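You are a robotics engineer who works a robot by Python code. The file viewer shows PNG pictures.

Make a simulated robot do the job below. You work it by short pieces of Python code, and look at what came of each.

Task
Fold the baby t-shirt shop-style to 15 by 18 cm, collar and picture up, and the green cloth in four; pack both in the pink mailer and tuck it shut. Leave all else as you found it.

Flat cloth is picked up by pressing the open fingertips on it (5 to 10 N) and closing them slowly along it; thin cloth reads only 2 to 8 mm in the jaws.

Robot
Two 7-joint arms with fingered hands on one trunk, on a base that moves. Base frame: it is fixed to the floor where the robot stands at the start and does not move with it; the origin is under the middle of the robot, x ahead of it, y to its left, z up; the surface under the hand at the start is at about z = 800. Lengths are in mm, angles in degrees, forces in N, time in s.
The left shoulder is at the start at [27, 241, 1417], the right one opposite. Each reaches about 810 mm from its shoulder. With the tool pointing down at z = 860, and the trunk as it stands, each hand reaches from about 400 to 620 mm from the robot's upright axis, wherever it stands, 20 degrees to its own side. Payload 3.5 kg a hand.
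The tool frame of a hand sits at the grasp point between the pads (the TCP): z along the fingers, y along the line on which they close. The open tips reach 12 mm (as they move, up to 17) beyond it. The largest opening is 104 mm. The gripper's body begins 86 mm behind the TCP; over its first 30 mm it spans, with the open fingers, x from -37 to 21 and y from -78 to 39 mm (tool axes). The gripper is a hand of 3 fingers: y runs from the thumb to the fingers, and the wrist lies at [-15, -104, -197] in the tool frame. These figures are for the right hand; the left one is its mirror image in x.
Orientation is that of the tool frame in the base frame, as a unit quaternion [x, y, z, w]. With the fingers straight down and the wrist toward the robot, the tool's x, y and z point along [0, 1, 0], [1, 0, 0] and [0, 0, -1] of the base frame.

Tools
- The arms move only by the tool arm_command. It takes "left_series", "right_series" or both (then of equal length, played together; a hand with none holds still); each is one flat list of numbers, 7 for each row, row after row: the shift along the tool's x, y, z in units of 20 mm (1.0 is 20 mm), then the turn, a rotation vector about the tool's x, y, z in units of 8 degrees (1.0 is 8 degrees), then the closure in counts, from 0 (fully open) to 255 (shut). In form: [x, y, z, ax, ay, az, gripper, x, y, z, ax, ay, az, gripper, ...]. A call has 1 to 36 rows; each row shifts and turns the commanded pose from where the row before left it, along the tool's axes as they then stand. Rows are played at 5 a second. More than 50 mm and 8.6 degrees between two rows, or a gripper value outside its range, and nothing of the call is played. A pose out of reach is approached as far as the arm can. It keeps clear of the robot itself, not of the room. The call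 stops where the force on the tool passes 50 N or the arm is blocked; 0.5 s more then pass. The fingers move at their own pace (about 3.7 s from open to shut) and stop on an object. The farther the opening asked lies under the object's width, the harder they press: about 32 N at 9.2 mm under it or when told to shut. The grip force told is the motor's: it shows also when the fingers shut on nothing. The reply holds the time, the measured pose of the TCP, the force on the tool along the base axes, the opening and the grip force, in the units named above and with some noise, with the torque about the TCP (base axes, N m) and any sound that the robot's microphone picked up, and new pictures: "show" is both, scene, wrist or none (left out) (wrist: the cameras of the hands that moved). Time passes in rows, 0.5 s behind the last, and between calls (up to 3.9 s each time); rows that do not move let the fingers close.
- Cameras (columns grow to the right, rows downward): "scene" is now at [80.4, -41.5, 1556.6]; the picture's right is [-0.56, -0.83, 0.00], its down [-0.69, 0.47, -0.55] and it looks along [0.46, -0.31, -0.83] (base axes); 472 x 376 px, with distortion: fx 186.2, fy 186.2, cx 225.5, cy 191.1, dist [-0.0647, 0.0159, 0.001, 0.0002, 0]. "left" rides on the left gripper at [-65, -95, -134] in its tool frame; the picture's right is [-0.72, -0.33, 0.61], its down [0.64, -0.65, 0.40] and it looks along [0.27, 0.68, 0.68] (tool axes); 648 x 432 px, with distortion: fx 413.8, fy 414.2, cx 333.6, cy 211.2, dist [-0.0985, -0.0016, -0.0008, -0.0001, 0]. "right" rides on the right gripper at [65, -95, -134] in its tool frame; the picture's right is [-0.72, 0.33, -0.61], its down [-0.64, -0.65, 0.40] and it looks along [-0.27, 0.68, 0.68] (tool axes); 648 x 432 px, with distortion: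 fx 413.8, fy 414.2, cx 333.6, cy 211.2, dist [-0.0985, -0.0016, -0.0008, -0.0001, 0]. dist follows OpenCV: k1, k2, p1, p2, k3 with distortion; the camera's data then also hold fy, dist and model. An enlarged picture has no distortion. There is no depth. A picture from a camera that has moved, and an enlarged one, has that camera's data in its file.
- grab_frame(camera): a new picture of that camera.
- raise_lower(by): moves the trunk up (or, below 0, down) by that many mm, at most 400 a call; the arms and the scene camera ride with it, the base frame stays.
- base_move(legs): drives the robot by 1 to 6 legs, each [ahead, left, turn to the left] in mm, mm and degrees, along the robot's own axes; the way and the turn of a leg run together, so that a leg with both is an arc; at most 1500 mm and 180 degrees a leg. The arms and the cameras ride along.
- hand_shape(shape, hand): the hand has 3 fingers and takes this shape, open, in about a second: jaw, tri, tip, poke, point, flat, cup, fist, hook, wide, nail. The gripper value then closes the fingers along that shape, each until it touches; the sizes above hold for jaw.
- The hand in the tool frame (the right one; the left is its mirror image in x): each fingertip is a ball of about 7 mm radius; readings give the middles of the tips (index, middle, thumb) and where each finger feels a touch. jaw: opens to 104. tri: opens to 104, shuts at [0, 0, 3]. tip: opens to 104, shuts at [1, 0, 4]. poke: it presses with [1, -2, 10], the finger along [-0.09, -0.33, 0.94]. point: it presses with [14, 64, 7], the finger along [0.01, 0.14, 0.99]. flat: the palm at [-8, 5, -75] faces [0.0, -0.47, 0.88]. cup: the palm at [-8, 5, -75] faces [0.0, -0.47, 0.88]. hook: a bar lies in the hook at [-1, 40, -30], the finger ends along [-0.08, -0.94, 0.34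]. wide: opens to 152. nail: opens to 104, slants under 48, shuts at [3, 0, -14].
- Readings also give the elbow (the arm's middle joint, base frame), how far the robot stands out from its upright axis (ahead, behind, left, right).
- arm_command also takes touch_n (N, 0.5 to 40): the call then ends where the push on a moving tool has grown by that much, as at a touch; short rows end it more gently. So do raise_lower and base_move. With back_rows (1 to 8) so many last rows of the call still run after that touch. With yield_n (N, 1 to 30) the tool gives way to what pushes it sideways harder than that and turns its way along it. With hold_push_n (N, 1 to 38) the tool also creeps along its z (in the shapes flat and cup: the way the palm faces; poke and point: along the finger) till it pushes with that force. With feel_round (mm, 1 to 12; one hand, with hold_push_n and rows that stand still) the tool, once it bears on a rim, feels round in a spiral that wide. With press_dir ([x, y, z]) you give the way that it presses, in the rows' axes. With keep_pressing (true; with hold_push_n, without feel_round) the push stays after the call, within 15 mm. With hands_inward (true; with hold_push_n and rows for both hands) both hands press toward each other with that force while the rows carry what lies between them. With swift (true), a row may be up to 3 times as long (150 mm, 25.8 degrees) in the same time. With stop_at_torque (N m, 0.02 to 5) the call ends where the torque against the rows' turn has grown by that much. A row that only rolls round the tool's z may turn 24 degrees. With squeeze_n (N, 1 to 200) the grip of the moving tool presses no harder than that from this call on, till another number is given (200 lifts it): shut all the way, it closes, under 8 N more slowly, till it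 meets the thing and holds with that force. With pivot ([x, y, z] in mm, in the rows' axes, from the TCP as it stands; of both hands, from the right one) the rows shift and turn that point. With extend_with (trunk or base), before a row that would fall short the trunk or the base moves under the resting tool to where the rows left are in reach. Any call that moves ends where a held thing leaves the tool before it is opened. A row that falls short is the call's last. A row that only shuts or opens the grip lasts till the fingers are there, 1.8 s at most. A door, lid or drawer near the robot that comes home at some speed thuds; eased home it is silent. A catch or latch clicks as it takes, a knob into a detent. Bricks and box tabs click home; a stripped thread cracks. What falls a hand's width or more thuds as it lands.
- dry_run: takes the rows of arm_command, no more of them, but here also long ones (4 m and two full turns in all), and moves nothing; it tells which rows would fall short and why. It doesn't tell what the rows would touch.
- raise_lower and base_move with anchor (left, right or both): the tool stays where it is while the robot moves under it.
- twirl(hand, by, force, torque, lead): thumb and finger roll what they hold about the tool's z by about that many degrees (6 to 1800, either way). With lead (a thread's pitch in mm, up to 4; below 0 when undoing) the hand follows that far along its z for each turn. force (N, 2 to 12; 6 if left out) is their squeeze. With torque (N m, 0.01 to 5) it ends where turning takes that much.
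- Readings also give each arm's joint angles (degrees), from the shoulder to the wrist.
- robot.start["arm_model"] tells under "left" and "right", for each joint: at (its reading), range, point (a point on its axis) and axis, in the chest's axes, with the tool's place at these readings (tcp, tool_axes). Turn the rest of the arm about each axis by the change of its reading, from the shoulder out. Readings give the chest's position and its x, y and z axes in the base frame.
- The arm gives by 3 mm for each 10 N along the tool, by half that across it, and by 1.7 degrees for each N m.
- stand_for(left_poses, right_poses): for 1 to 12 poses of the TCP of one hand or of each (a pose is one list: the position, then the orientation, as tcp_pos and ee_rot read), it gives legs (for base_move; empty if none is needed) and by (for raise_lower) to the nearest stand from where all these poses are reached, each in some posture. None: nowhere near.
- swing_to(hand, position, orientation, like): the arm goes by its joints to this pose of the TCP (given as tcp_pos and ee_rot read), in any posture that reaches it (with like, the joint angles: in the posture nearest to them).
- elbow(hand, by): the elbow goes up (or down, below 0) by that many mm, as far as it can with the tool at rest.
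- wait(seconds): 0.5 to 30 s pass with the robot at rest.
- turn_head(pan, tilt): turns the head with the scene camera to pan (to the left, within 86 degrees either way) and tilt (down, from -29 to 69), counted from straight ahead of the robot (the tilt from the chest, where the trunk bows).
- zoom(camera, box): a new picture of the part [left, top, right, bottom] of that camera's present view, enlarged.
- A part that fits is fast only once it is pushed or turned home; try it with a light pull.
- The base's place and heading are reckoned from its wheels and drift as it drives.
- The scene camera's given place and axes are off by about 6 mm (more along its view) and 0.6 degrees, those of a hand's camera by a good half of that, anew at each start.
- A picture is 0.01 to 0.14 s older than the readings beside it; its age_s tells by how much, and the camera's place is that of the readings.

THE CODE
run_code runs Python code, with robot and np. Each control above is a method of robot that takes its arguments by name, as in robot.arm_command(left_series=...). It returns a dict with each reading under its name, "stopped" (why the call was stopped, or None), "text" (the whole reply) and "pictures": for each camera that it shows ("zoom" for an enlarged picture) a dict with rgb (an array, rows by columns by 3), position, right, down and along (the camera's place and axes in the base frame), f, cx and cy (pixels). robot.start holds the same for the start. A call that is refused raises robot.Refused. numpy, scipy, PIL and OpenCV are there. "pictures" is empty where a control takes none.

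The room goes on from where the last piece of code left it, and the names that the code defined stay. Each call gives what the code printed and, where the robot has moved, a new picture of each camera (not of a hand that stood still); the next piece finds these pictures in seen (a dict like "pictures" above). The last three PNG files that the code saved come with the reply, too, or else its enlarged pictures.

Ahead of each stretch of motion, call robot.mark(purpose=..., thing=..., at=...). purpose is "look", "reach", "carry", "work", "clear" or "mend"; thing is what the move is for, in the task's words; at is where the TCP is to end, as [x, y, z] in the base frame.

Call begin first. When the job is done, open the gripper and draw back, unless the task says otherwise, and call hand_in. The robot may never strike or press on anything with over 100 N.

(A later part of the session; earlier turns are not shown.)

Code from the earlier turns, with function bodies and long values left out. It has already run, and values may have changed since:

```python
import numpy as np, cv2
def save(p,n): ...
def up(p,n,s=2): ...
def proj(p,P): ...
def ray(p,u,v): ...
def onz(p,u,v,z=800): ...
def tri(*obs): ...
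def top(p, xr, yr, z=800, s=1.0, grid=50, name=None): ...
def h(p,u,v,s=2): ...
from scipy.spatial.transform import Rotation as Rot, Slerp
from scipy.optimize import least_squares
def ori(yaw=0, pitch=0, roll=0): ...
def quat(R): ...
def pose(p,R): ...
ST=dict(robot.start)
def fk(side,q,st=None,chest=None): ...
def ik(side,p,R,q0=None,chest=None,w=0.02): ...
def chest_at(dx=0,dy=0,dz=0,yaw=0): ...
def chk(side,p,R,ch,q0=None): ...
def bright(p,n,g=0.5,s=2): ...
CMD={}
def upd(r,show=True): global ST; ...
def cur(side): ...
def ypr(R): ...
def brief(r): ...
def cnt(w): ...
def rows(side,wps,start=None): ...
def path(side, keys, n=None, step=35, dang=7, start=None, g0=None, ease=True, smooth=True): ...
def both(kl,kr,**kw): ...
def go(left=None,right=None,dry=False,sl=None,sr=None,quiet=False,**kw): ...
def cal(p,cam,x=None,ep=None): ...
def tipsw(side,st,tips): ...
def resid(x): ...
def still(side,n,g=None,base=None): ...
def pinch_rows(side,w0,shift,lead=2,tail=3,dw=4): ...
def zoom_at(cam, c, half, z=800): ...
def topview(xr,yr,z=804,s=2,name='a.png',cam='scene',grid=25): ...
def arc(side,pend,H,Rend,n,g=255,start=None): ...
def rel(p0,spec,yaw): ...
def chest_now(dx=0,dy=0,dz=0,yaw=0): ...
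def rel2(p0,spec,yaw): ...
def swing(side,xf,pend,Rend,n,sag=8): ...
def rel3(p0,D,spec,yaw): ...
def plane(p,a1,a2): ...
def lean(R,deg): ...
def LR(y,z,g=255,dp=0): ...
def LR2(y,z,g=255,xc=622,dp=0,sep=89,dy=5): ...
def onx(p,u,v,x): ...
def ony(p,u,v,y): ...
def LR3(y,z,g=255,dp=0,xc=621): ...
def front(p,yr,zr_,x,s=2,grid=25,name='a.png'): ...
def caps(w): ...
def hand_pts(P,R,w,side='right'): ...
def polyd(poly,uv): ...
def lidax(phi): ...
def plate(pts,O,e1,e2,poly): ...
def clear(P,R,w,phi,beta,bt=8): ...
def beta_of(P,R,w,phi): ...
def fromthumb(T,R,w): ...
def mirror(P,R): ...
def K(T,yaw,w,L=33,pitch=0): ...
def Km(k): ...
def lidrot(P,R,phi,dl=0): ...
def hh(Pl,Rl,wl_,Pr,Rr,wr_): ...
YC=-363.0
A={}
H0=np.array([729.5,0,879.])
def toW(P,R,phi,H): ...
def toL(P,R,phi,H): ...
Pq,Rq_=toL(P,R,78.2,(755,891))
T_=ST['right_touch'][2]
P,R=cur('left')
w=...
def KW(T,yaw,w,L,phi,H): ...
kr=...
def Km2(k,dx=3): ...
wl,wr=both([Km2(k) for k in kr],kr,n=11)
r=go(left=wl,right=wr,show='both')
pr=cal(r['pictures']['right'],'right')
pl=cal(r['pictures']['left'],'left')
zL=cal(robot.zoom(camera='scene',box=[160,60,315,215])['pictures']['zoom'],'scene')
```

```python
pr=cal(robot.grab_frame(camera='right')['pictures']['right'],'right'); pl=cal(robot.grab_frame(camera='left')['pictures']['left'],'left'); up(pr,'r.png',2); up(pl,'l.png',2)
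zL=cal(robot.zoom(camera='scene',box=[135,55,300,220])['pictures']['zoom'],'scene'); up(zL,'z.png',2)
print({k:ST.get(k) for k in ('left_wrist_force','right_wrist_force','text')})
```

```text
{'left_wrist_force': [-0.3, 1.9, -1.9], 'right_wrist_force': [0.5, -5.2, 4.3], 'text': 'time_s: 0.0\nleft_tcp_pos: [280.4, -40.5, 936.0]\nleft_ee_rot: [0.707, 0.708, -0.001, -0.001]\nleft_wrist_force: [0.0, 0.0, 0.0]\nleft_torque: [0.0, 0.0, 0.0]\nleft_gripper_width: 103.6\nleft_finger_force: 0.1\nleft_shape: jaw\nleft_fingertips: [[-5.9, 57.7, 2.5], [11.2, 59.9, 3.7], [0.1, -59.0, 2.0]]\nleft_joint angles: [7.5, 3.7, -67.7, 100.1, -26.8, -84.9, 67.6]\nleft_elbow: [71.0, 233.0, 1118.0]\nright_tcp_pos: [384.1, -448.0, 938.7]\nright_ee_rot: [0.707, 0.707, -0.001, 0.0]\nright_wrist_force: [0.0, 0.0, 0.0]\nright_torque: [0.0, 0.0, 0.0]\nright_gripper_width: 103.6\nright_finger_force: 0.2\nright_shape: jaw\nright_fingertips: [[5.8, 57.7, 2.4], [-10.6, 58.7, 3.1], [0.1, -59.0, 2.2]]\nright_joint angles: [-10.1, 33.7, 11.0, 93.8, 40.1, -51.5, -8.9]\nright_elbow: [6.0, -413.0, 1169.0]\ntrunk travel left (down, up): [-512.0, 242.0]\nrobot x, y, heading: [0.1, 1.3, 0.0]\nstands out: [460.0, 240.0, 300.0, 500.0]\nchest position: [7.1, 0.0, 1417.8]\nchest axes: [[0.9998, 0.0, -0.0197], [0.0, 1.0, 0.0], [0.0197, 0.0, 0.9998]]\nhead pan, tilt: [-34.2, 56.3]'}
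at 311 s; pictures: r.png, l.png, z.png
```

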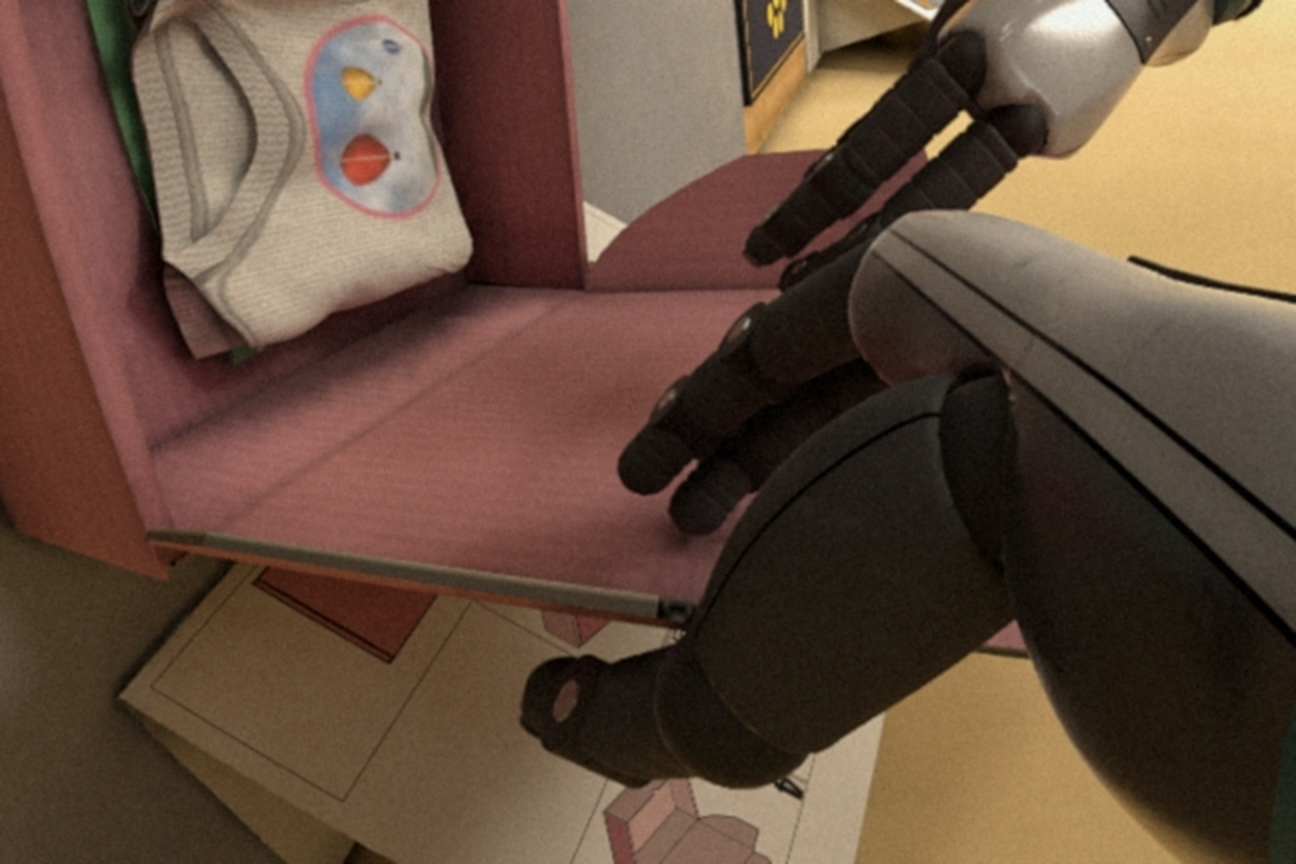

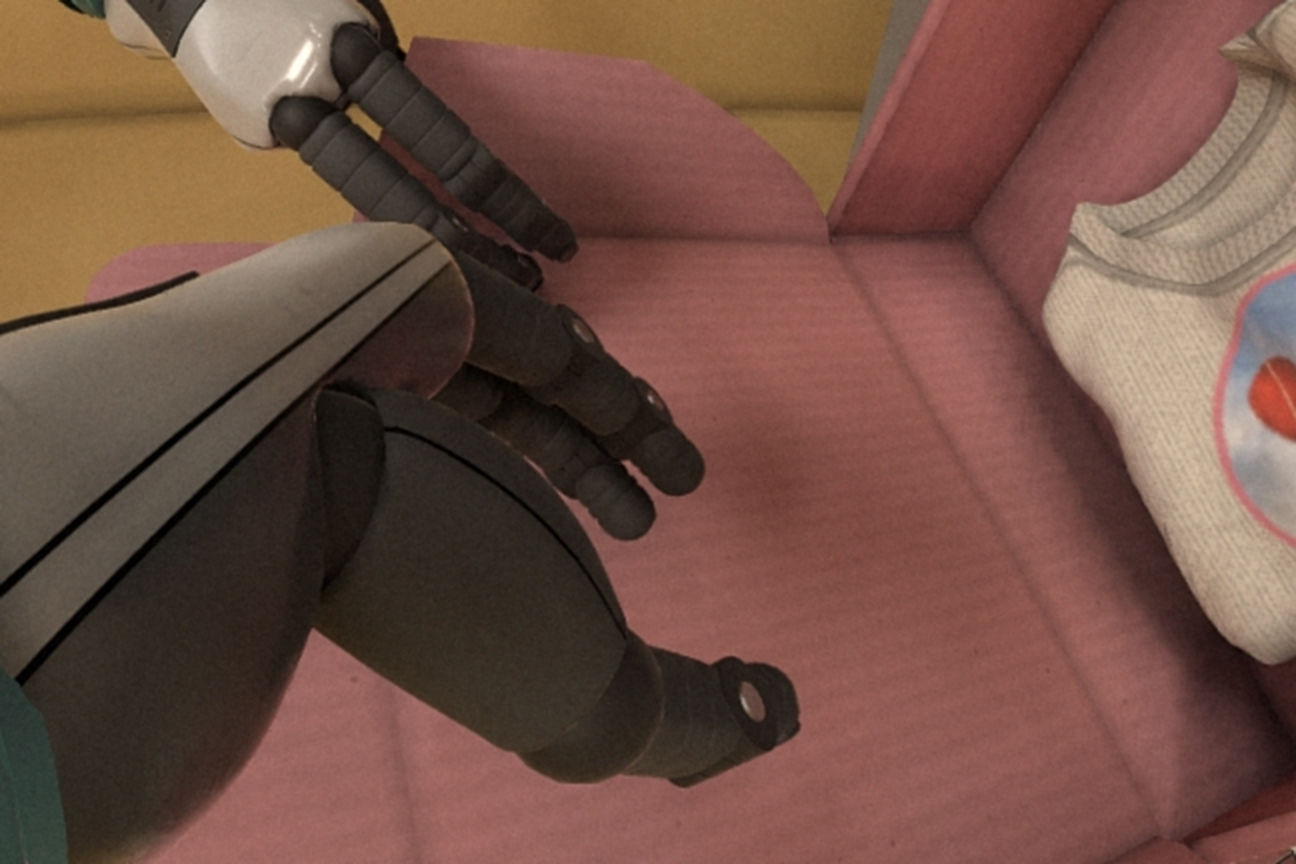

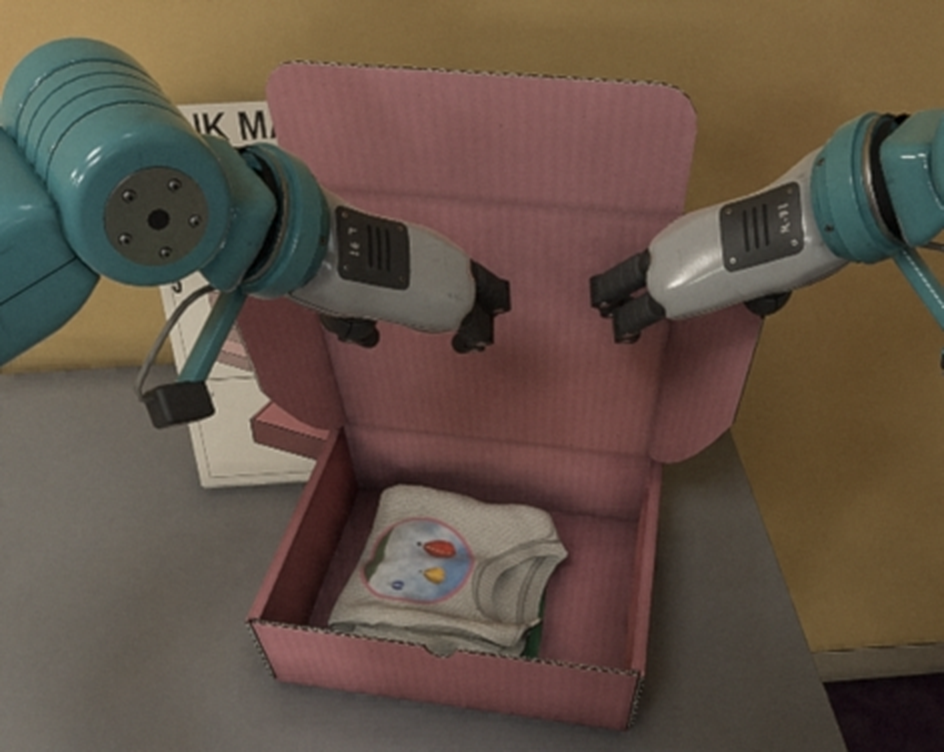

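```python
A={}
A['R tip top']=tri(h(pr,660,600),h(pl,414,38))
A['R tip low']=tri(h(pr,205,537),h(zL,731,425),h(pl,645,61))
A['L tip low']=tri(h(pr,745,156),h(zL,267,393))
A['L hinge']=tri(h(pr,586,291),h(zL,345,427),h(pl,1185,840))
A['R hinge']=tri(h(pl,831,243),h(zL,650,457))
A['R crease top']=onz(*h(zL,686,217),1090)
A['L crease on lid']=tri(h(pl,395,680),h(zL,330,193))
for k,v in A.items(): print(k,v)
print('front rim',[onz(*h(zL,u,v),881).round(1) for u,v in ((248,619),(643,673))],'foot',[onz(*h(zL,u,v),800).round(1) for u,v in ((275,679),(630,729))])
print('back rim',[onz(*h(zL,u,v),881).round(1) for u,v in ((345,427),(650,457))])
print('sheet foot',onz(*h(zL,201,487),800).round(1),onz(*h(pr,119,697),800).round(1),onz(*h(pr,232,562),800).round(1))
pb=topview((480,840),(-520,-120),z=881,s=2.4,name='a.png')
```

```text
R tip top (array([ 641.9, -486.9, 1054. ]), array([0.4, 0.4]))
R tip low (array([ 649.2, -488.2,  966. ]), array([1.3, 0.8, 1.1]))
L tip low (array([ 720.1, -164.7,  965. ]), array([1.6, 1.6]))
L hinge (array([ 779.1, -203.5,  877.8]), array([4.1, 0.9, 3.8]))
R hinge (array([ 713.4, -454.7,  880.3]), array([0.1, 0.1]))
R crease top [ 692.74612542 -444.64092354 1090.        ]
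L crease on lid (array([ 683. , -248.8, 1102.3]), array([18.3, 18.3]))
front rim [array([ 579. , -142.2,  881. ]), array([ 507.8, -410.1,  881. ])] foot [array([ 579.7, -141.4,  800. ]), array([ 509.3, -410.6,  800. ])]
back rim [array([ 774.8, -205. ,  881. ]), array([ 712.5, -454.4,  881. ])]
sheet foot [800.5 -56.  800. ] [ 795.8 -478.9  800. ] [ 794.2 -409.5  800. ]
at 311 s; pictures: a.png
```

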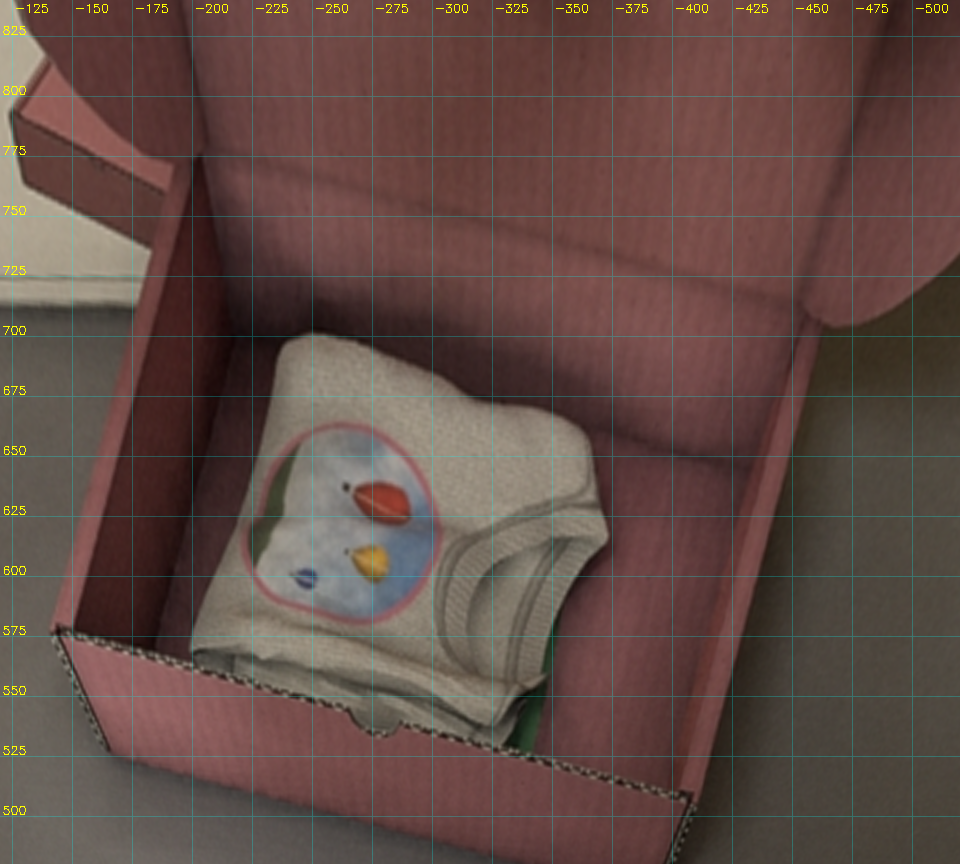

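```python
def Rz(a): return Rot.from_euler('z',a,degrees=True).as_matrix()
def box2w(P,R,B):
    # B: hx,hy,psi,phi ; P,R in the upright model frame
    Q=Rz(B[2])@Rot.from_euler('y',-(90-B[3]),degrees=True).as_matrix()
    return np.array([B[0],B[1],879.])+Q@(np.array(P,float)-[729.5,YC,879]),Q@R
def w2box(P,R,B):
    Q=Rz(B[2])@Rot.from_euler('y',-(90-B[3]),degrees=True).as_matrix()
    return np.array([729.5,YC,879])+Q.T@(np.array(P,float)-[B[0],B[1],879.]),Q.T@R
def flap_pose(side,beta,B,s=155,w=38,lam=27,back=0):
    b=np.radians(beta); P=np.array([729.5-w*np.sin(b),YC-127.5-w*np.cos(b),879+s]); R=Rz(90-beta)@lean(ori(90,0),lam)
    P=P-back*R[:,2]
    if side=='left': P,R=mirror(P,R)
    return box2w(P,R,B)
def clr(side,P,R,w,B,beta,bt=0):
    P,R=w2box(P,R,B)
    if side=='left': P,R=mirror(P,R)
    return clear(P,R,w,90,beta,bt)
def fp(side,beta,B,s,w): return flap_pose(side,beta,B,s=s,w=w)[0]
obs=[('right',87,69.5,(649.2,-488.2,966)),('right',176,69.5,(641.9,-486.9,1054)),('left',87,69.5,(720.1,-164.7,965)),('right',1,0,(714.4,-454.9,880)),('left',0,0,(778,-204.5,879))]
def res(x):
    B=x[:4]; e=[fp(sd,x[4] if sd=='right' else x[5],B,s,w)-np.array(p) for sd,s,w,p in obs]
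    return np.r_[np.concatenate(e),(x[2]+14.8)*3]
sol=least_squares(res,[745,-330,-14.8,85,43,68]); print(sol.x.round(1),res(sol.x).round(1))
B0=sol.x[:4]; bR,bL=sol.x[4:]
PLg=flap_pose('left',bL,B0); PLp=flap_pose('left',bL,B0,back=58); PRg=flap_pose('right',bR,B0)
Pl,Rl=cur('left')
g36=cnt(36)
kl=[(np.array([688,-245,1072.]),Slerp([0,1],Rot.from_matrix([Rl,PLp[1]]))(0.35).as_matrix(),cnt(42)),(PLp[0]+[-6,-4,4],PLp[1],g36)]
wl=path('left',kl,n=10); wr=path('right',[(PRg[0],PRg[1],g36)],n=10)
for a,b in zip(wl,wr):
    c=clr('left',a[0],a[1],104*(1-a[2]/255),B0,bL); d=clr('right',b[0],b[1],104*(1-b[2]/255),B0,bR)
    print(a[0].round(0),min(c.values()),min(c,key=c.get),b[0].round(0),min(d.values()),min(d,key=d.get),hh(a[0],a[1],45,b[0],b[1],45))
go(left=wl,right=wr,dry=True)
ch=chest_now(); print(chk('left',PLg[0].round(0),PLg[1],ch,q0=ST['left_joint angles'])); print(clr('left',*PLg,36,B0,bL))
```

```text
[ 745.4 -330.7  -14.8   87.4   45.4   67.3] [-0.5  0.8 -2.3  2.9  0.5 -1.4 -0.8  0.7 -1.9 -1.7  1.  -0.   0.1 -2.9
  0.  -0.1]
[ 690. -271. 1037.] 36.3 lid_f [ 689. -451. 1027.] 0.1 flap_th (83, 'mid', 'mid')
[ 689. -263. 1052.] 40.3 lid_f [ 687. -453. 1028.] 3.2 flap_th (96, 'mid', 'mid')
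[ 688. -254. 1065.] 44.6 lid_f [ 685. -456. 1028.] 6.8 flap_th (111, 'mid', 'mid')
[ 688. -242. 1073.] 38.7 flap_th [ 684. -458. 1029.] 10.5 flap_th (126, 'mid', 'mid')
[ 689. -229. 1078.] 31.4 flap_th [ 681. -461. 1030.] 14.0 flap_th (143, 'mid', 'mid')
[ 693. -216. 1081.] 25.7 flap_th [ 679. -463. 1030.] 14.9 flap_th (161, 'mid', 'mid')
[ 697. -203. 1084.] 19.2 flap_th [ 677. -465. 1031.] 15.6 flap_th (179, 'mid', 'mid')
[ 702. -190. 1086.] 16.9 flap_th [ 676. -468. 1032.] 16.2 flap_th (196, 'mid', 'mid')
[ 708. -179. 1087.] 19.4 flap_th [ 674. -470. 1032.] 16.6 flap_f (211, 'mid', 'mid')
[ 712. -170. 1087.] 24.1 flap_th [ 673. -471. 1033.] 16.0 flap_f (224, 'mid', 'mid')
every row is in reach
left fingertips at the last pose, as now bent (base frame): [[692.0, -192.0, 1080.0], [704.0, -201.0, 1088.0], [732.0, -148.0, 1085.0]]
right fingertips at the last pose, as now bent (base frame): [[655.0, -446.0, 1024.0], [667.0, -437.0, 1032.0], [689.0, -496.0, 1029.0]]
left [ 741. -182. 1032.] q=[95.0, 5.0, -46.0, 12.0, 91.0, -94.0, -130.0] err=1.2,0.5 elbow=[454.0, -52.0, 1203.0] wrist=[734.0, -51.0, 1212.0]
{'lid_f': 25.1, 'lid_o': 36.5, 'tuck': 43.4, 'flap_th': 17.0, 'flap_f': 16.0, 'flap_b': 47.5}
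at 311 s; pictures: scene
```

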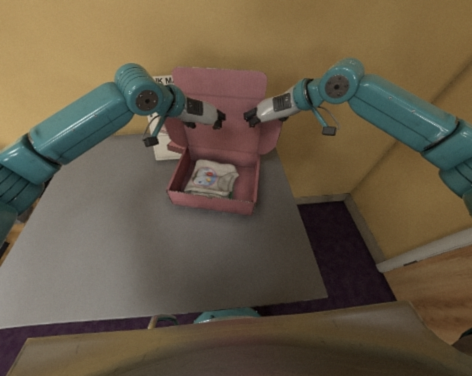

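```python
import functools
SS,WW,LAM=153,43,30
FP=lambda side,beta,B,back=0: flap_pose(side,beta,B,s=SS,w=WW,lam=LAM,back=back)
ch=chest_now()
for b in (67,74,80):
    P,R=FP('left',b,B0); print(b,chk('left',P.round(0),R,ch,q0=ST['left_joint angles']),clr('left',P,R,36,B0,bL))
B1=[700,-345,0,80]
ql,qr=ST['left_joint angles'],ST['right_joint angles']
for B in (B1,[696,-345,0,60],[692,-345,0,45],[690,-345,0,30]):
    for side in ('left','right'):
        P,R=FP(side,92,B); q0=ql if side=='left' else qr
        print(B[3],chk(side,P.round(0),R,ch,q0=q0),'cam z',(P+R@np.array([65 if side=='right' else -65,-95,-134.]))[2].round(0))
        q=ik(side,P,R,q0=q0,chest=ch)[0]
        if side=='left': ql=q
        else: qr=q
```

```text
67 left [ 738. -179. 1030.] q=[89.0, 12.0, -47.0, 29.0, 95.0, -92.0, -124.0] err=0.1,0.0 elbow=[450.0, -17.0, 1173.0] wrist=[727.0, -42.0, 1206.0] {'lid_f': 29.9, 'lid_o': 40.5, 'tuck': 50.3, 'flap_th': 17.2, 'flap_f': 15.8, 'flap_b': 46.5}
74 left [ 735. -184. 1030.] q=[84.0, 18.0, -49.0, 46.0, 97.0, -84.0, -110.0] err=0.0,0.0 elbow=[441.0, 15.0, 1148.0] wrist=[708.0, -48.0, 1206.0] {'lid_f': 28.3, 'lid_o': 40.5, 'tuck': 48.3, 'flap_th': 11.9, 'flap_f': 19.5, 'flap_b': 49.8}
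80 left [ 732. -188. 1030.] q=[82.0, 22.0, -51.0, 56.0, 96.0, -78.0, -100.0] err=0.0,0.0 elbow=[434.0, 33.0, 1137.0] wrist=[691.0, -55.0, 1206.0] {'lid_f': 26.5, 'lid_o': 40.4, 'tuck': 46.1, 'flap_th': 7.2, 'flap_f': 22.4, 'flap_b': 52.9}
80 left [ 631. -219. 1022.] q=[76.0, 42.0, -66.0, 113.0, 59.0, -55.0, -31.0] err=0.0,0.0 elbow=[382.0, 122.0, 1118.0] wrist=[513.0, -118.0, 1182.0] cam z 1083.0
80 right [ 631. -471. 1022.] q=[75.0, 56.0, -65.0, 113.0, 75.0, -48.0, -47.0] err=0.0,0.0 elbow=[325.0, -776.0, 1136.0] wrist=[512.0, -573.0, 1182.0] cam z 1083.0
60 left [ 582. -219.  990.] q=[53.0, 46.0, -63.0, 132.0, 18.0, -51.0, -22.0] err=0.0,0.0 elbow=[324.0, 142.0, 1048.0] wrist=[416.0, -118.0, 1100.0] cam z 999.0
60 right [ 582. -471.  990.] q=[46.0, 64.0, -54.0, 132.0, 32.0, -34.0, -32.0] err=0.0,0.0 elbow=[253.0, -800.0, 1088.0] wrist=[416.0, -573.0, 1100.0] cam z 999.0
45 left [ 553. -219.  957.] q=[32.0, 46.0, -61.0, 133.0, -17.0, -40.0, -19.0] err=0.0,0.0 elbow=[258.0, 140.0, 994.0] wrist=[364.0, -118.0, 1020.0] cam z 926.0
45 right [ 553. -471.  957.] q=[10.0, 57.0, -34.0, 134.0, 1.0, -22.0, -33.0] err=0.0,0.0 elbow=[178.0, -781.0, 1020.0] wrist=[364.0, -572.0, 1020.0] cam z 926.0
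30 left [ 536. -219.  918.] q=[14.0, 41.0, -56.0, 122.0, -66.0, -26.0, 4.0] err=0.0,0.0 elbow=[196.0, 123.0, 958.0] wrist=[337.0, -118.0, 930.0] cam z 850.0
30 right [ 536. -471.  918.] q=[-10.0, 39.0, -21.0, 122.0, -13.0, 2.0, -49.0] err=0.0,0.0 elbow=[101.0, -719.0, 959.0] wrist=[337.0, -572.0, 930.0] cam z 850.0
at 311 s; pictures: none, as the robot has not moved
```

```python
PLg=FP('left',77,B0); PLp=FP('left',75,B0,back=56); PRg=FP('right',bR+2,B0)
Pl,Rl=cur('left')
kl=[(np.array([688,-245,1070.]),Slerp([0,1],Rot.from_matrix([Rl,PLp[1]]))(0.35).as_matrix(),cnt(42)),(PLp[0]+[0,0,3],PLp[1],g36),(PLg[0],PLg[1],g36)]
wl=path('left',kl,n=14); wr=path('right',[(PRg[0],PRg[1],g36)],n=14)
for a,b in zip(wl,wr):
    c=clr('left',a[0],a[1],104*(1-a[2]/255),B0,bL); d=clr('right',b[0],b[1],104*(1-b[2]/255),B0,bR)
    print(a[0].round(0),min(c.values()),min(c,key=c.get),b[0].round(0),min(d.values()),min(d,key=d.get))
go(left=wl,right=wr,dry=True)
robot.mark(purpose='mend',thing='pink mailer',at=PLg[0].round(0).tolist())
r=go(left=wl,right=wr,show='both')
pr=cal(r['pictures']['right'],'right'); pl=cal(r['pictures']['left'],'left'); up(pr,'r.png',2); up(pl,'l.png',2)
zL=cal(robot.zoom(camera='scene',box=[135,55,300,220])['pictures']['zoom'],'scene'); up(zL,'z.png',2)
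```

```text
[ 690. -272. 1036.] 35.7 lid_f [ 689. -451. 1027.] -0.8 flap_th
[ 689. -265. 1048.] 39.0 lid_f [ 688. -452. 1027.] 1.0 flap_th
[ 688. -257. 1061.] 42.4 lid_f [ 686. -454. 1027.] 3.1 flap_th
[ 688. -247. 1069.] 42.2 flap_th [ 685. -455. 1028.] 5.4 flap_th
[ 689. -234. 1073.] 33.9 flap_th [ 683. -457. 1028.] 7.8 flap_th
[ 691. -217. 1075.] 24.5 flap_th [ 681. -459. 1028.] 10.3 flap_th
[ 695. -198. 1078.] 15.7 flap_th [ 679. -461. 1029.] 12.8 flap_th
[ 700. -182. 1079.] 15.0 flap_th [ 677. -463. 1029.] 13.7 flap_th
[ 705. -172. 1080.] 18.8 flap_th [ 675. -465. 1029.] 14.1 flap_th
[ 710. -170. 1079.] 19.1 flap_th [ 673. -467. 1029.] 14.5 flap_th
[ 716. -171. 1070.] 13.9 flap_th [ 672. -468. 1030.] 14.9 flap_th
[ 722. -175. 1057.] 11.8 flap_th [ 670. -470. 1030.] 15.2 flap_th
[ 728. -180. 1042.] 11.3 flap_th [ 669. -471. 1030.] 15.4 flap_th
[ 733. -186. 1030.] 9.6 flap_th [ 668. -472. 1030.] 15.5 flap_th
every row is in reach
left fingertips at the last pose, as now bent (base frame): [[717.0, -211.0, 1023.0], [730.0, -218.0, 1033.0], [749.0, -160.0, 1028.0]]
right fingertips at the last pose, as now bent (base frame): [[651.0, -446.0, 1021.0], [663.0, -438.0, 1030.0], [683.0, -498.0, 1027.0]]
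t 314.2 stopped: None
  left [733.8, -186.1, 1030.4] ypr [-117.8, -0.6, 32.4] F [0.4, 0.4, -1.3] w 35.2 gf 0.1 q [85, 22, -57, 51, 103, -78, -105] elb [438.0, 30.0, 1152.0]
  right [667.1, -470.6, 1029.3] ypr [117.5, -1.4, -31.9] F [0.0, -1.6, 2.0] w 34.9 gf 0.1 q [81, 40, -60, 77, 109, -75, -98] elb [385.0, -717.0, 1142.0]
  > left joints allow a turn about the tool's z of: [40.0, -60.0]
  > right joints allow a turn about the tool's z of: [60.0, -110.0]
at 314 s; pictures: scene, right, left, r.png, l.png, z.png
```

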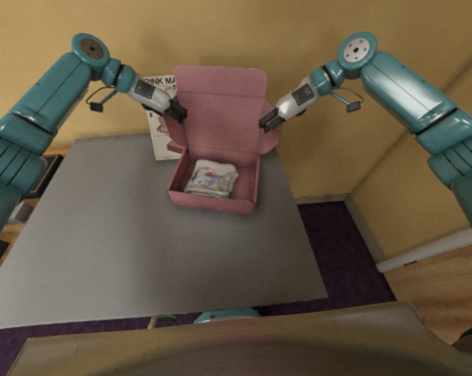

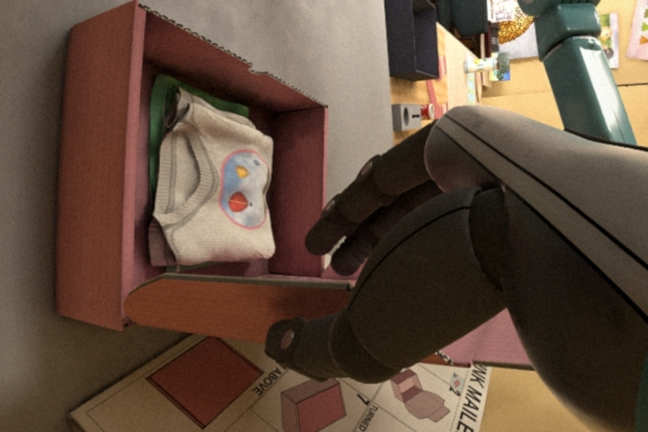

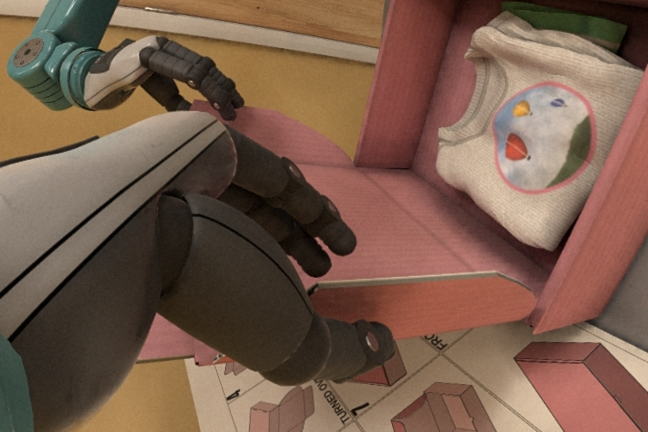

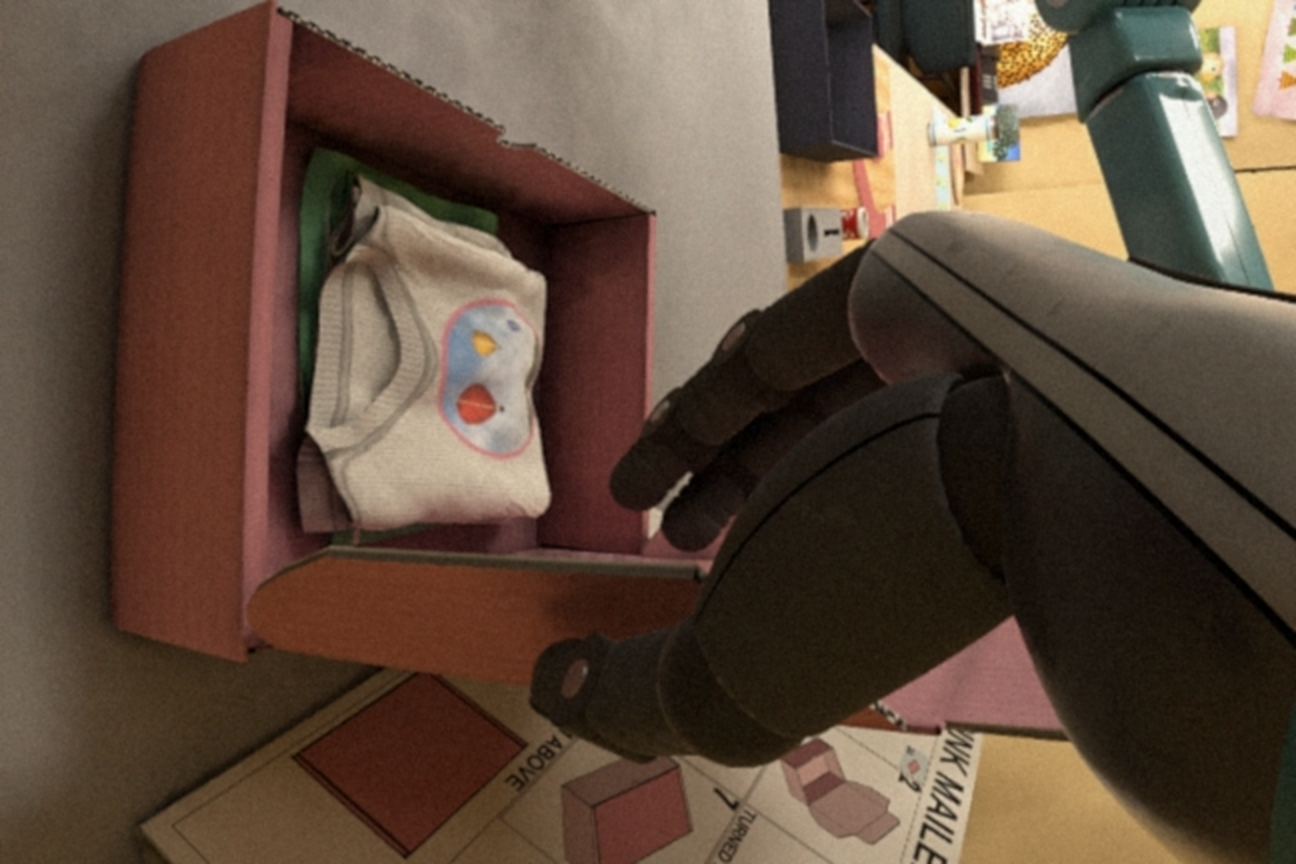

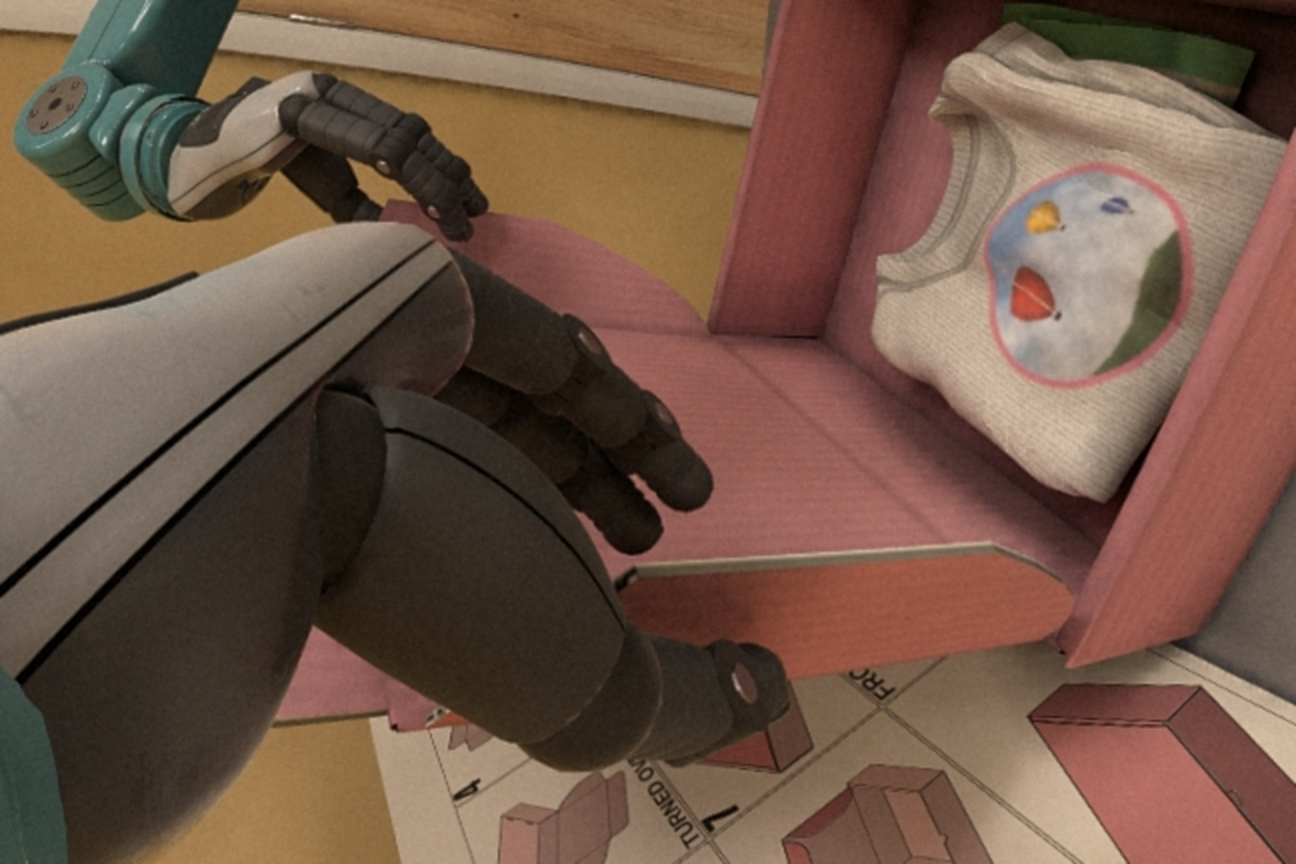

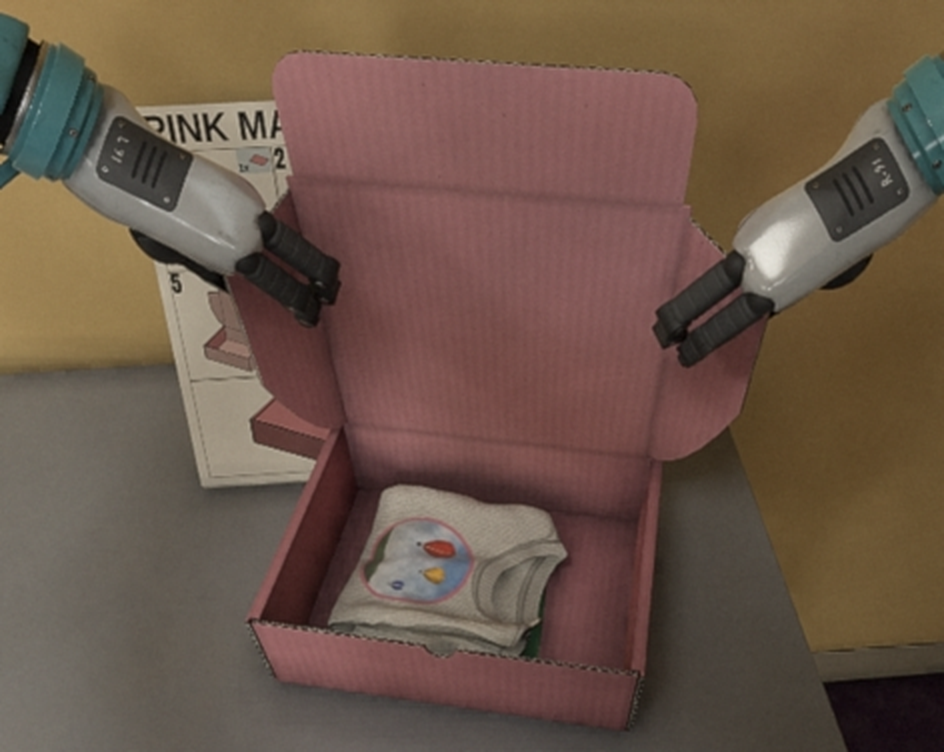

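```python
a1=tri(h(pr,331,549),h(zL,740,414),h(pl,551,224)); a2=tri(h(pr,700,570),h(pl,387,202)); a3=tri(h(pl,993,546),h(zL,264,385)); a4=tri(h(pl,709,333),h(zL,650,457))
a5=tri(h(zL,689,205),h(pr,940,728)); a6=tri(h(zL,288,177),h(pl,392,728))
for a in (a1,a2,a3,a4,a5,a6): print(a)
obs=[('right',87,69.5,a1[0]),('right',176,69.5,a2[0]),('left',87,69.5,a3[0]),('right',1,0,a4[0]+[1,0,0]),('left',0,0,(778,-204.5,879)),('right',210,0,a5[0]),('left',210,0,a6[0])]
sol=least_squares(res,[745,-330,-14.8,88,43,68]); print(sol.x.round(1),res(sol.x).round(1))
B0=sol.x[:4]; bR,bL=sol.x[4:]
for side in ('left','right'):
    P,R=w2box(*cur(side),B0)
    if side=='left': P,R=mirror(P,R)
    d=P-[729.5,YC-127.5,879]; print(side,'s',d[2].round(1),'w',np.hypot(d[0],d[1]).round(1),'beta',np.degrees(np.arctan2(-d[0],-d[1])).round(1))
robot.mark(purpose='reach',thing='pink mailer',at=CMD['left'][0].round(0).tolist())
wl=[(CMD['left'][0],CMD['left'][1],cnt(36*(1-i/7))) for i in range(1,8)]; wr=[(CMD['right'][0],CMD['right'][1],cnt(36*(1-i/7))) for i in range(1,8)]
wl+=[wl[-1]]*2; wr+=[wr[-1]]*2
r=go(left=wl,right=wr,show='both',squeeze_n=12); print(ST['left_fingertips'],ST['right_fingertips'])
pr=cal(r['pictures']['right'],'right'); pl=cal(r['pictures']['left'],'left'); up(pr,'r.png',2); up(pl,'l.png',2)
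zL=cal(robot.zoom(camera='scene',box=[135,55,300,220])['pictures']['zoom'],'scene'); up(zL,'z.png',2)
```

```text
(array([ 657.2, -494.9,  969. ]), array([1.2, 0.8, 0.5]))
(array([ 653.5, -496.1, 1058.3]), array([0.7, 0.7]))
(array([ 723.6, -162.7,  967.1]), array([0.4, 0.4]))
(array([ 709.1, -453.3,  884.7]), array([0.3, 0.3]))
(array([ 707.6, -449.7, 1089.4]), array([0.1, 0.1]))
(array([ 771.4, -204.6, 1089.1]), array([0.6, 0.6]))
[ 743.8 -328.7  -15.    89.1   35.3   65.8] [-1.3 -0.9 -3.6  1.1  0.6 -3.9 -1.8  1.5 -2.1  0.6  1.4 -4.7 -1.1 -1.1
  0.   0.  -1.3 -0.4  2.4 -0.2 -0.1 -0.7]
left s 152.1 w 45.0 beta 80.2
right s 150.9 w 45.7 beta 49.9
t 317.4 stopped: None
  left [733.0, -186.0, 1030.9] ypr [-117.8, -0.5, 32.4] F [0.2, 1.3, 0.8] w 8.2 gf 12.1 q [86, 22, -60, 51, 105, -77, -106] elb [437.0, 33.0, 1156.0]
  right [667.9, -473.1, 1030.3] ypr [118.0, -1.9, -31.7] F [-0.7, -3.3, 2.4] w 11.2 gf 12.0 q [83, 41, -62, 76, 110, -75, -99] elb [387.0, -717.0, 1147.0]
  > left_touch: [[-5.1, 2.3, 3.3], [11.7, 3.5, 2.4], [-0.9, 0.1, 1.0]]
  > right_touch: [[4.4, 4.4, 1.7], [-10.9, 5.3, 2.6], [2.4, 0.4, -0.4]]
  > left joints allow a turn about the tool's z of: [40.0, -60.0]
  > right joints allow a turn about the tool's z of: [60.0, -110.0]
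[[-5.9, 8.2, 3.5], [10.7, 9.9, 2.7], [-1.1, -5.0, 0.6]] [[5.4, 9.3, 1.5], [-10.9, 11.1, 2.7], [2.1, -4.9, 0.5]]
at 317 s; pictures: scene, right, left, r.png, l.png, z.png
```

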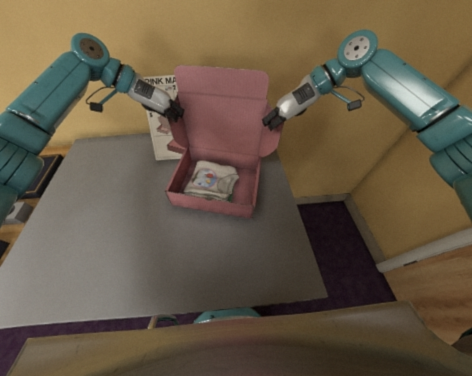

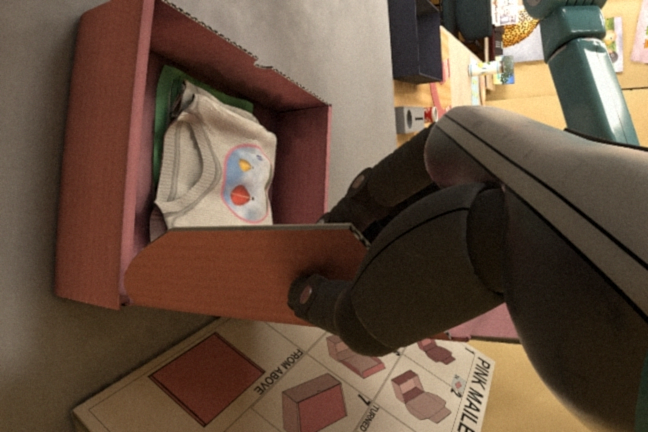

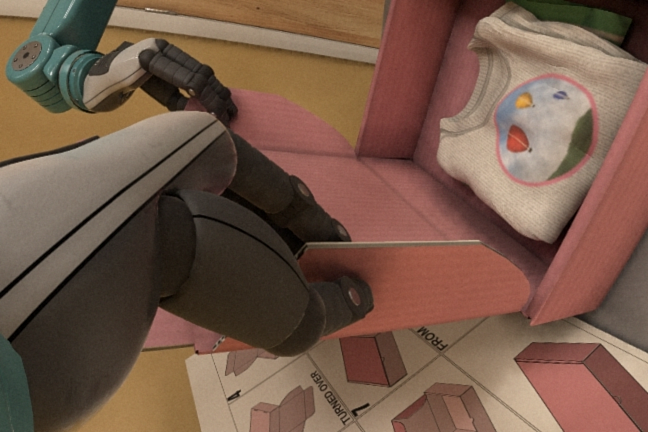

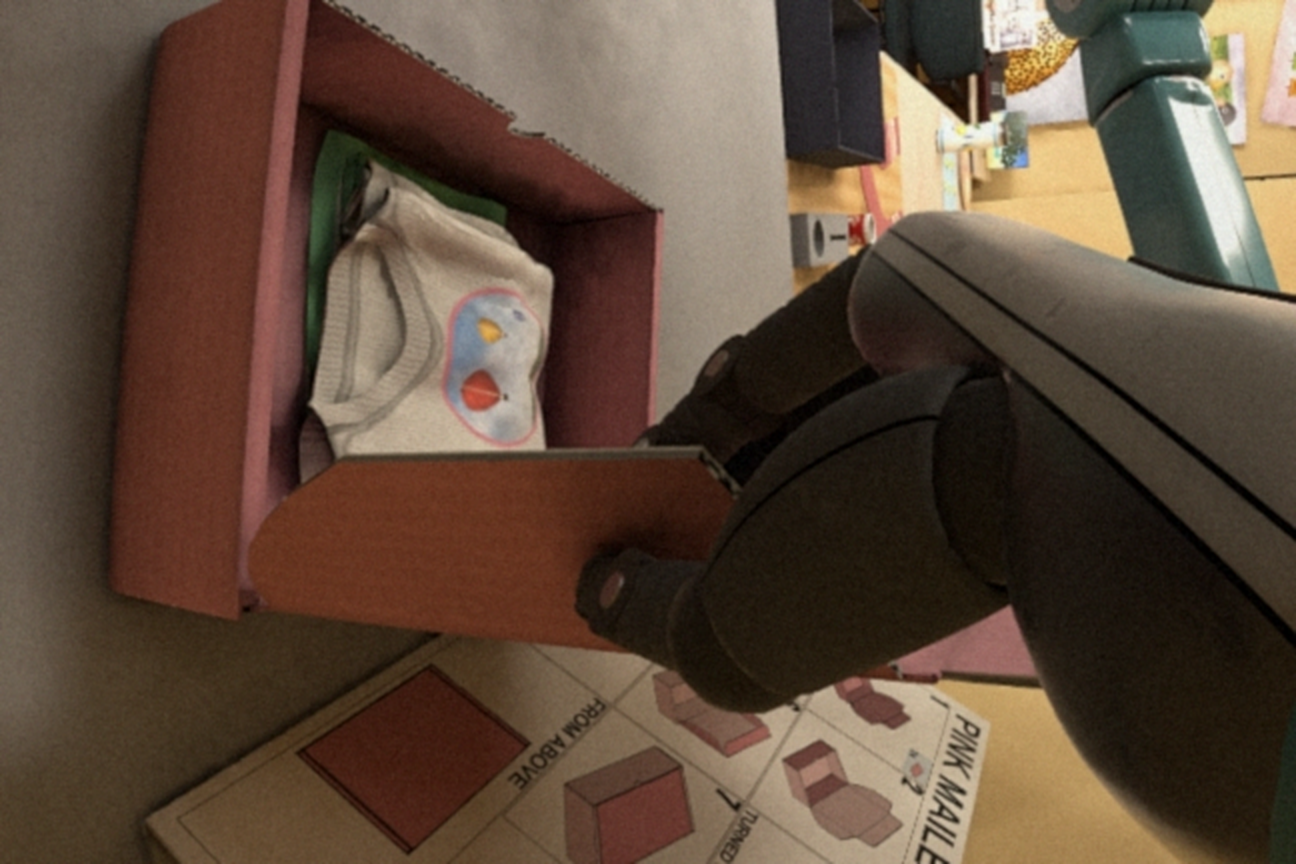

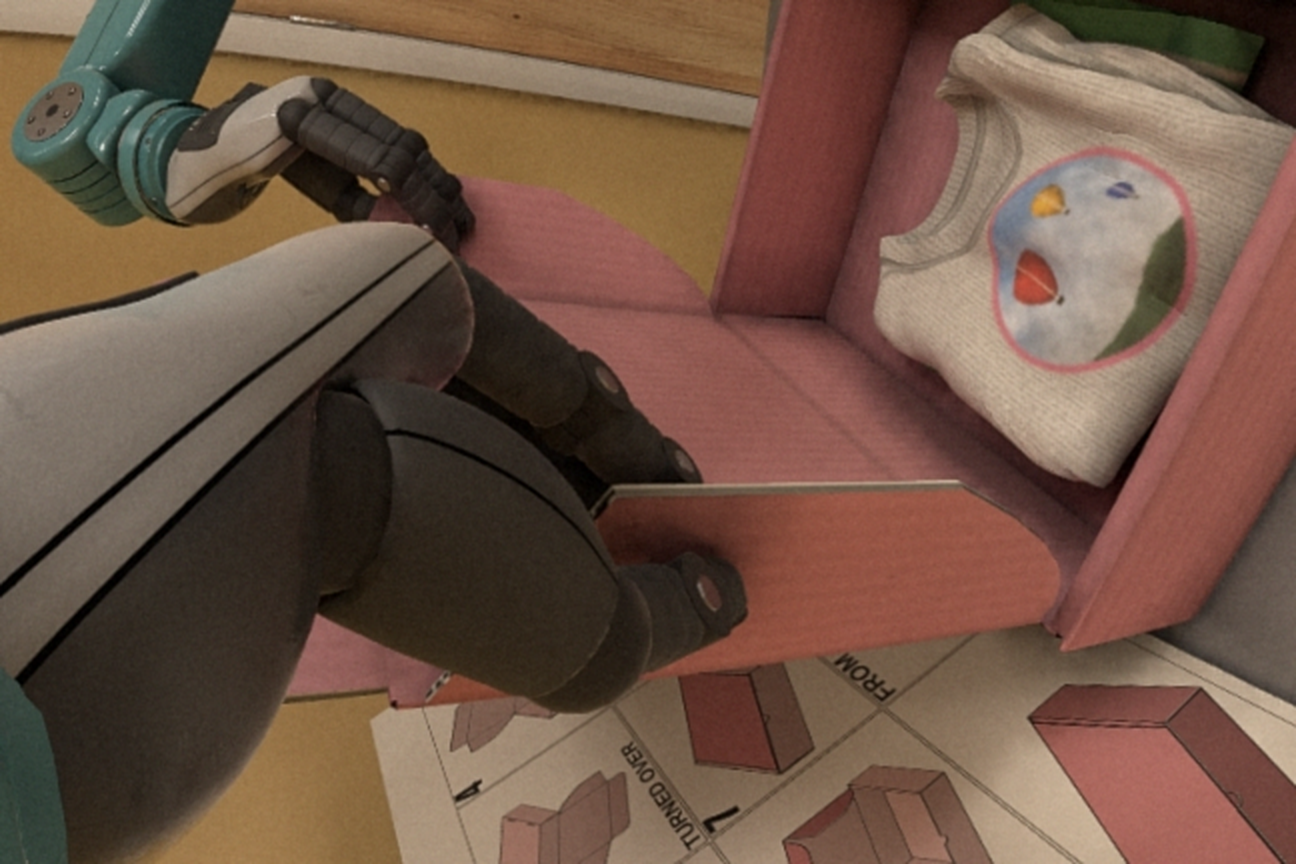

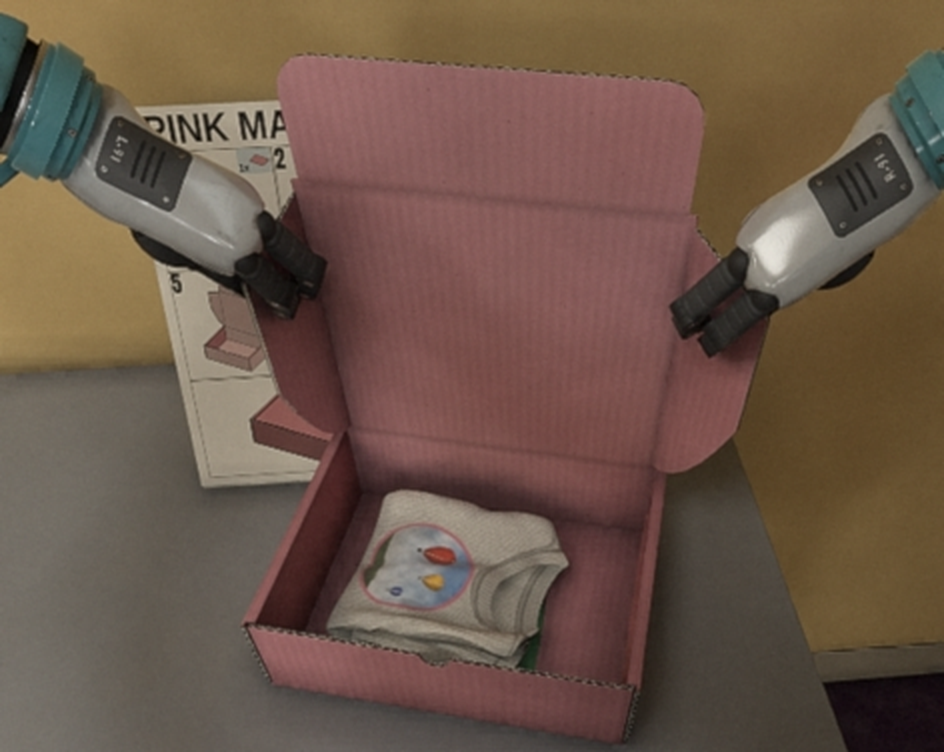

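```python
a1=tri(h(pr,342,458),h(zL,735,430),h(pl,552,190)); a2=tri(h(pr,702,452),h(zL,769,325)); a3=tri(h(pl,958,484),h(zL,279,388)); a4=tri(h(pl,714,316),h(zL,655,469))
a5=tri(h(zL,695,215),h(pr,936,679)); a6=tri(h(zL,294,180),h(pl,394,705)); a7=tri(h(pl,612,489),h(zL,245,284))
for a in (a1,a2,a3,a4,a5,a6,a7): print(a)
print('front rim',[onz(*h(zL,u,v),881).round(1) for u,v in ((244,625),(640,687))],'foot',[onz(*h(zL,u,v),800).round(1) for u,v in ((271,683),(626,742))])
obs=[('right',90,69.5,a1[0]),('left',90,69.5,a3[0]),('right',2,0,a4[0]+[1,0,0]),('right',210,0,a5[0]),('left',210,0,a6[0]),('left',179,69.5,a7[0])]
def res(x):
    B=x[:4]; e=[fp(sd,x[4] if sd=='right' else x[5],B,s,w)-np.array(p) for sd,s,w,p in obs]
    return np.r_[np.concatenate(e),(x[2]+16.3)*3]
sol=least_squares(res,[745,-330,-14.8,88,50,78]); print(sol.x.round(1),res(sol.x).round(1))
B0=sol.x[:4]; bR,bL=sol.x[4:]
REL={}
for side,b in (('left',bL),('right',bR)):
    Pf,Rf=FP(side,b,B0); P,R=cur(side); REL[side]=(Rf.T@(P-Pf),Rf.T@R)
    print(side,REL[side][0].round(1),Rot.from_matrix(REL[side][1]).as_rotvec(degrees=True).round(1))
```

```text
(array([ 639.2, -488.5,  970.6]), array([2.2, 1.9, 2.2]))
(array([ 636.7, -487.6, 1054.8]), array([2.4, 2.4]))
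(array([ 712.6, -174.8,  970.5]), array([1.7, 1.7]))
(array([ 698.6, -456. ,  881.4]), array([0.5, 0.5]))
(array([ 696.5, -451.2, 1089.1]), array([0.3, 0.3]))
(array([ 767.7, -208.8, 1088.6]), array([0.4, 0.4]))
(array([ 708.9, -174.7, 1055. ]), array([0.2, 0.2]))
front rim [array([ 573.9, -139.9,  881. ]), array([ 497.1, -406.1,  881. ])] foot [array([ 576.3, -138.6,  800. ]), array([ 498.7, -405.7,  800. ])]
[ 736.5 -332.1  -16.5   88.9   43.3   76.5] [-0.6 -0.4 -2.5 -1.7  0.2 -2.8  0.7  1.6 -0.4 -0.  -2.1 -0.1  1.2  0.1
  0.4  0.4  0.6  1.7 -0.6]
left [-0.6 -1.5 -0. ] [ 1.4  1.3 -1.8]
right [-5.9 -2.   4.8] [ 2.  -0.9  1.3]
at 317 s; pictures: none, as the robot has not moved
```

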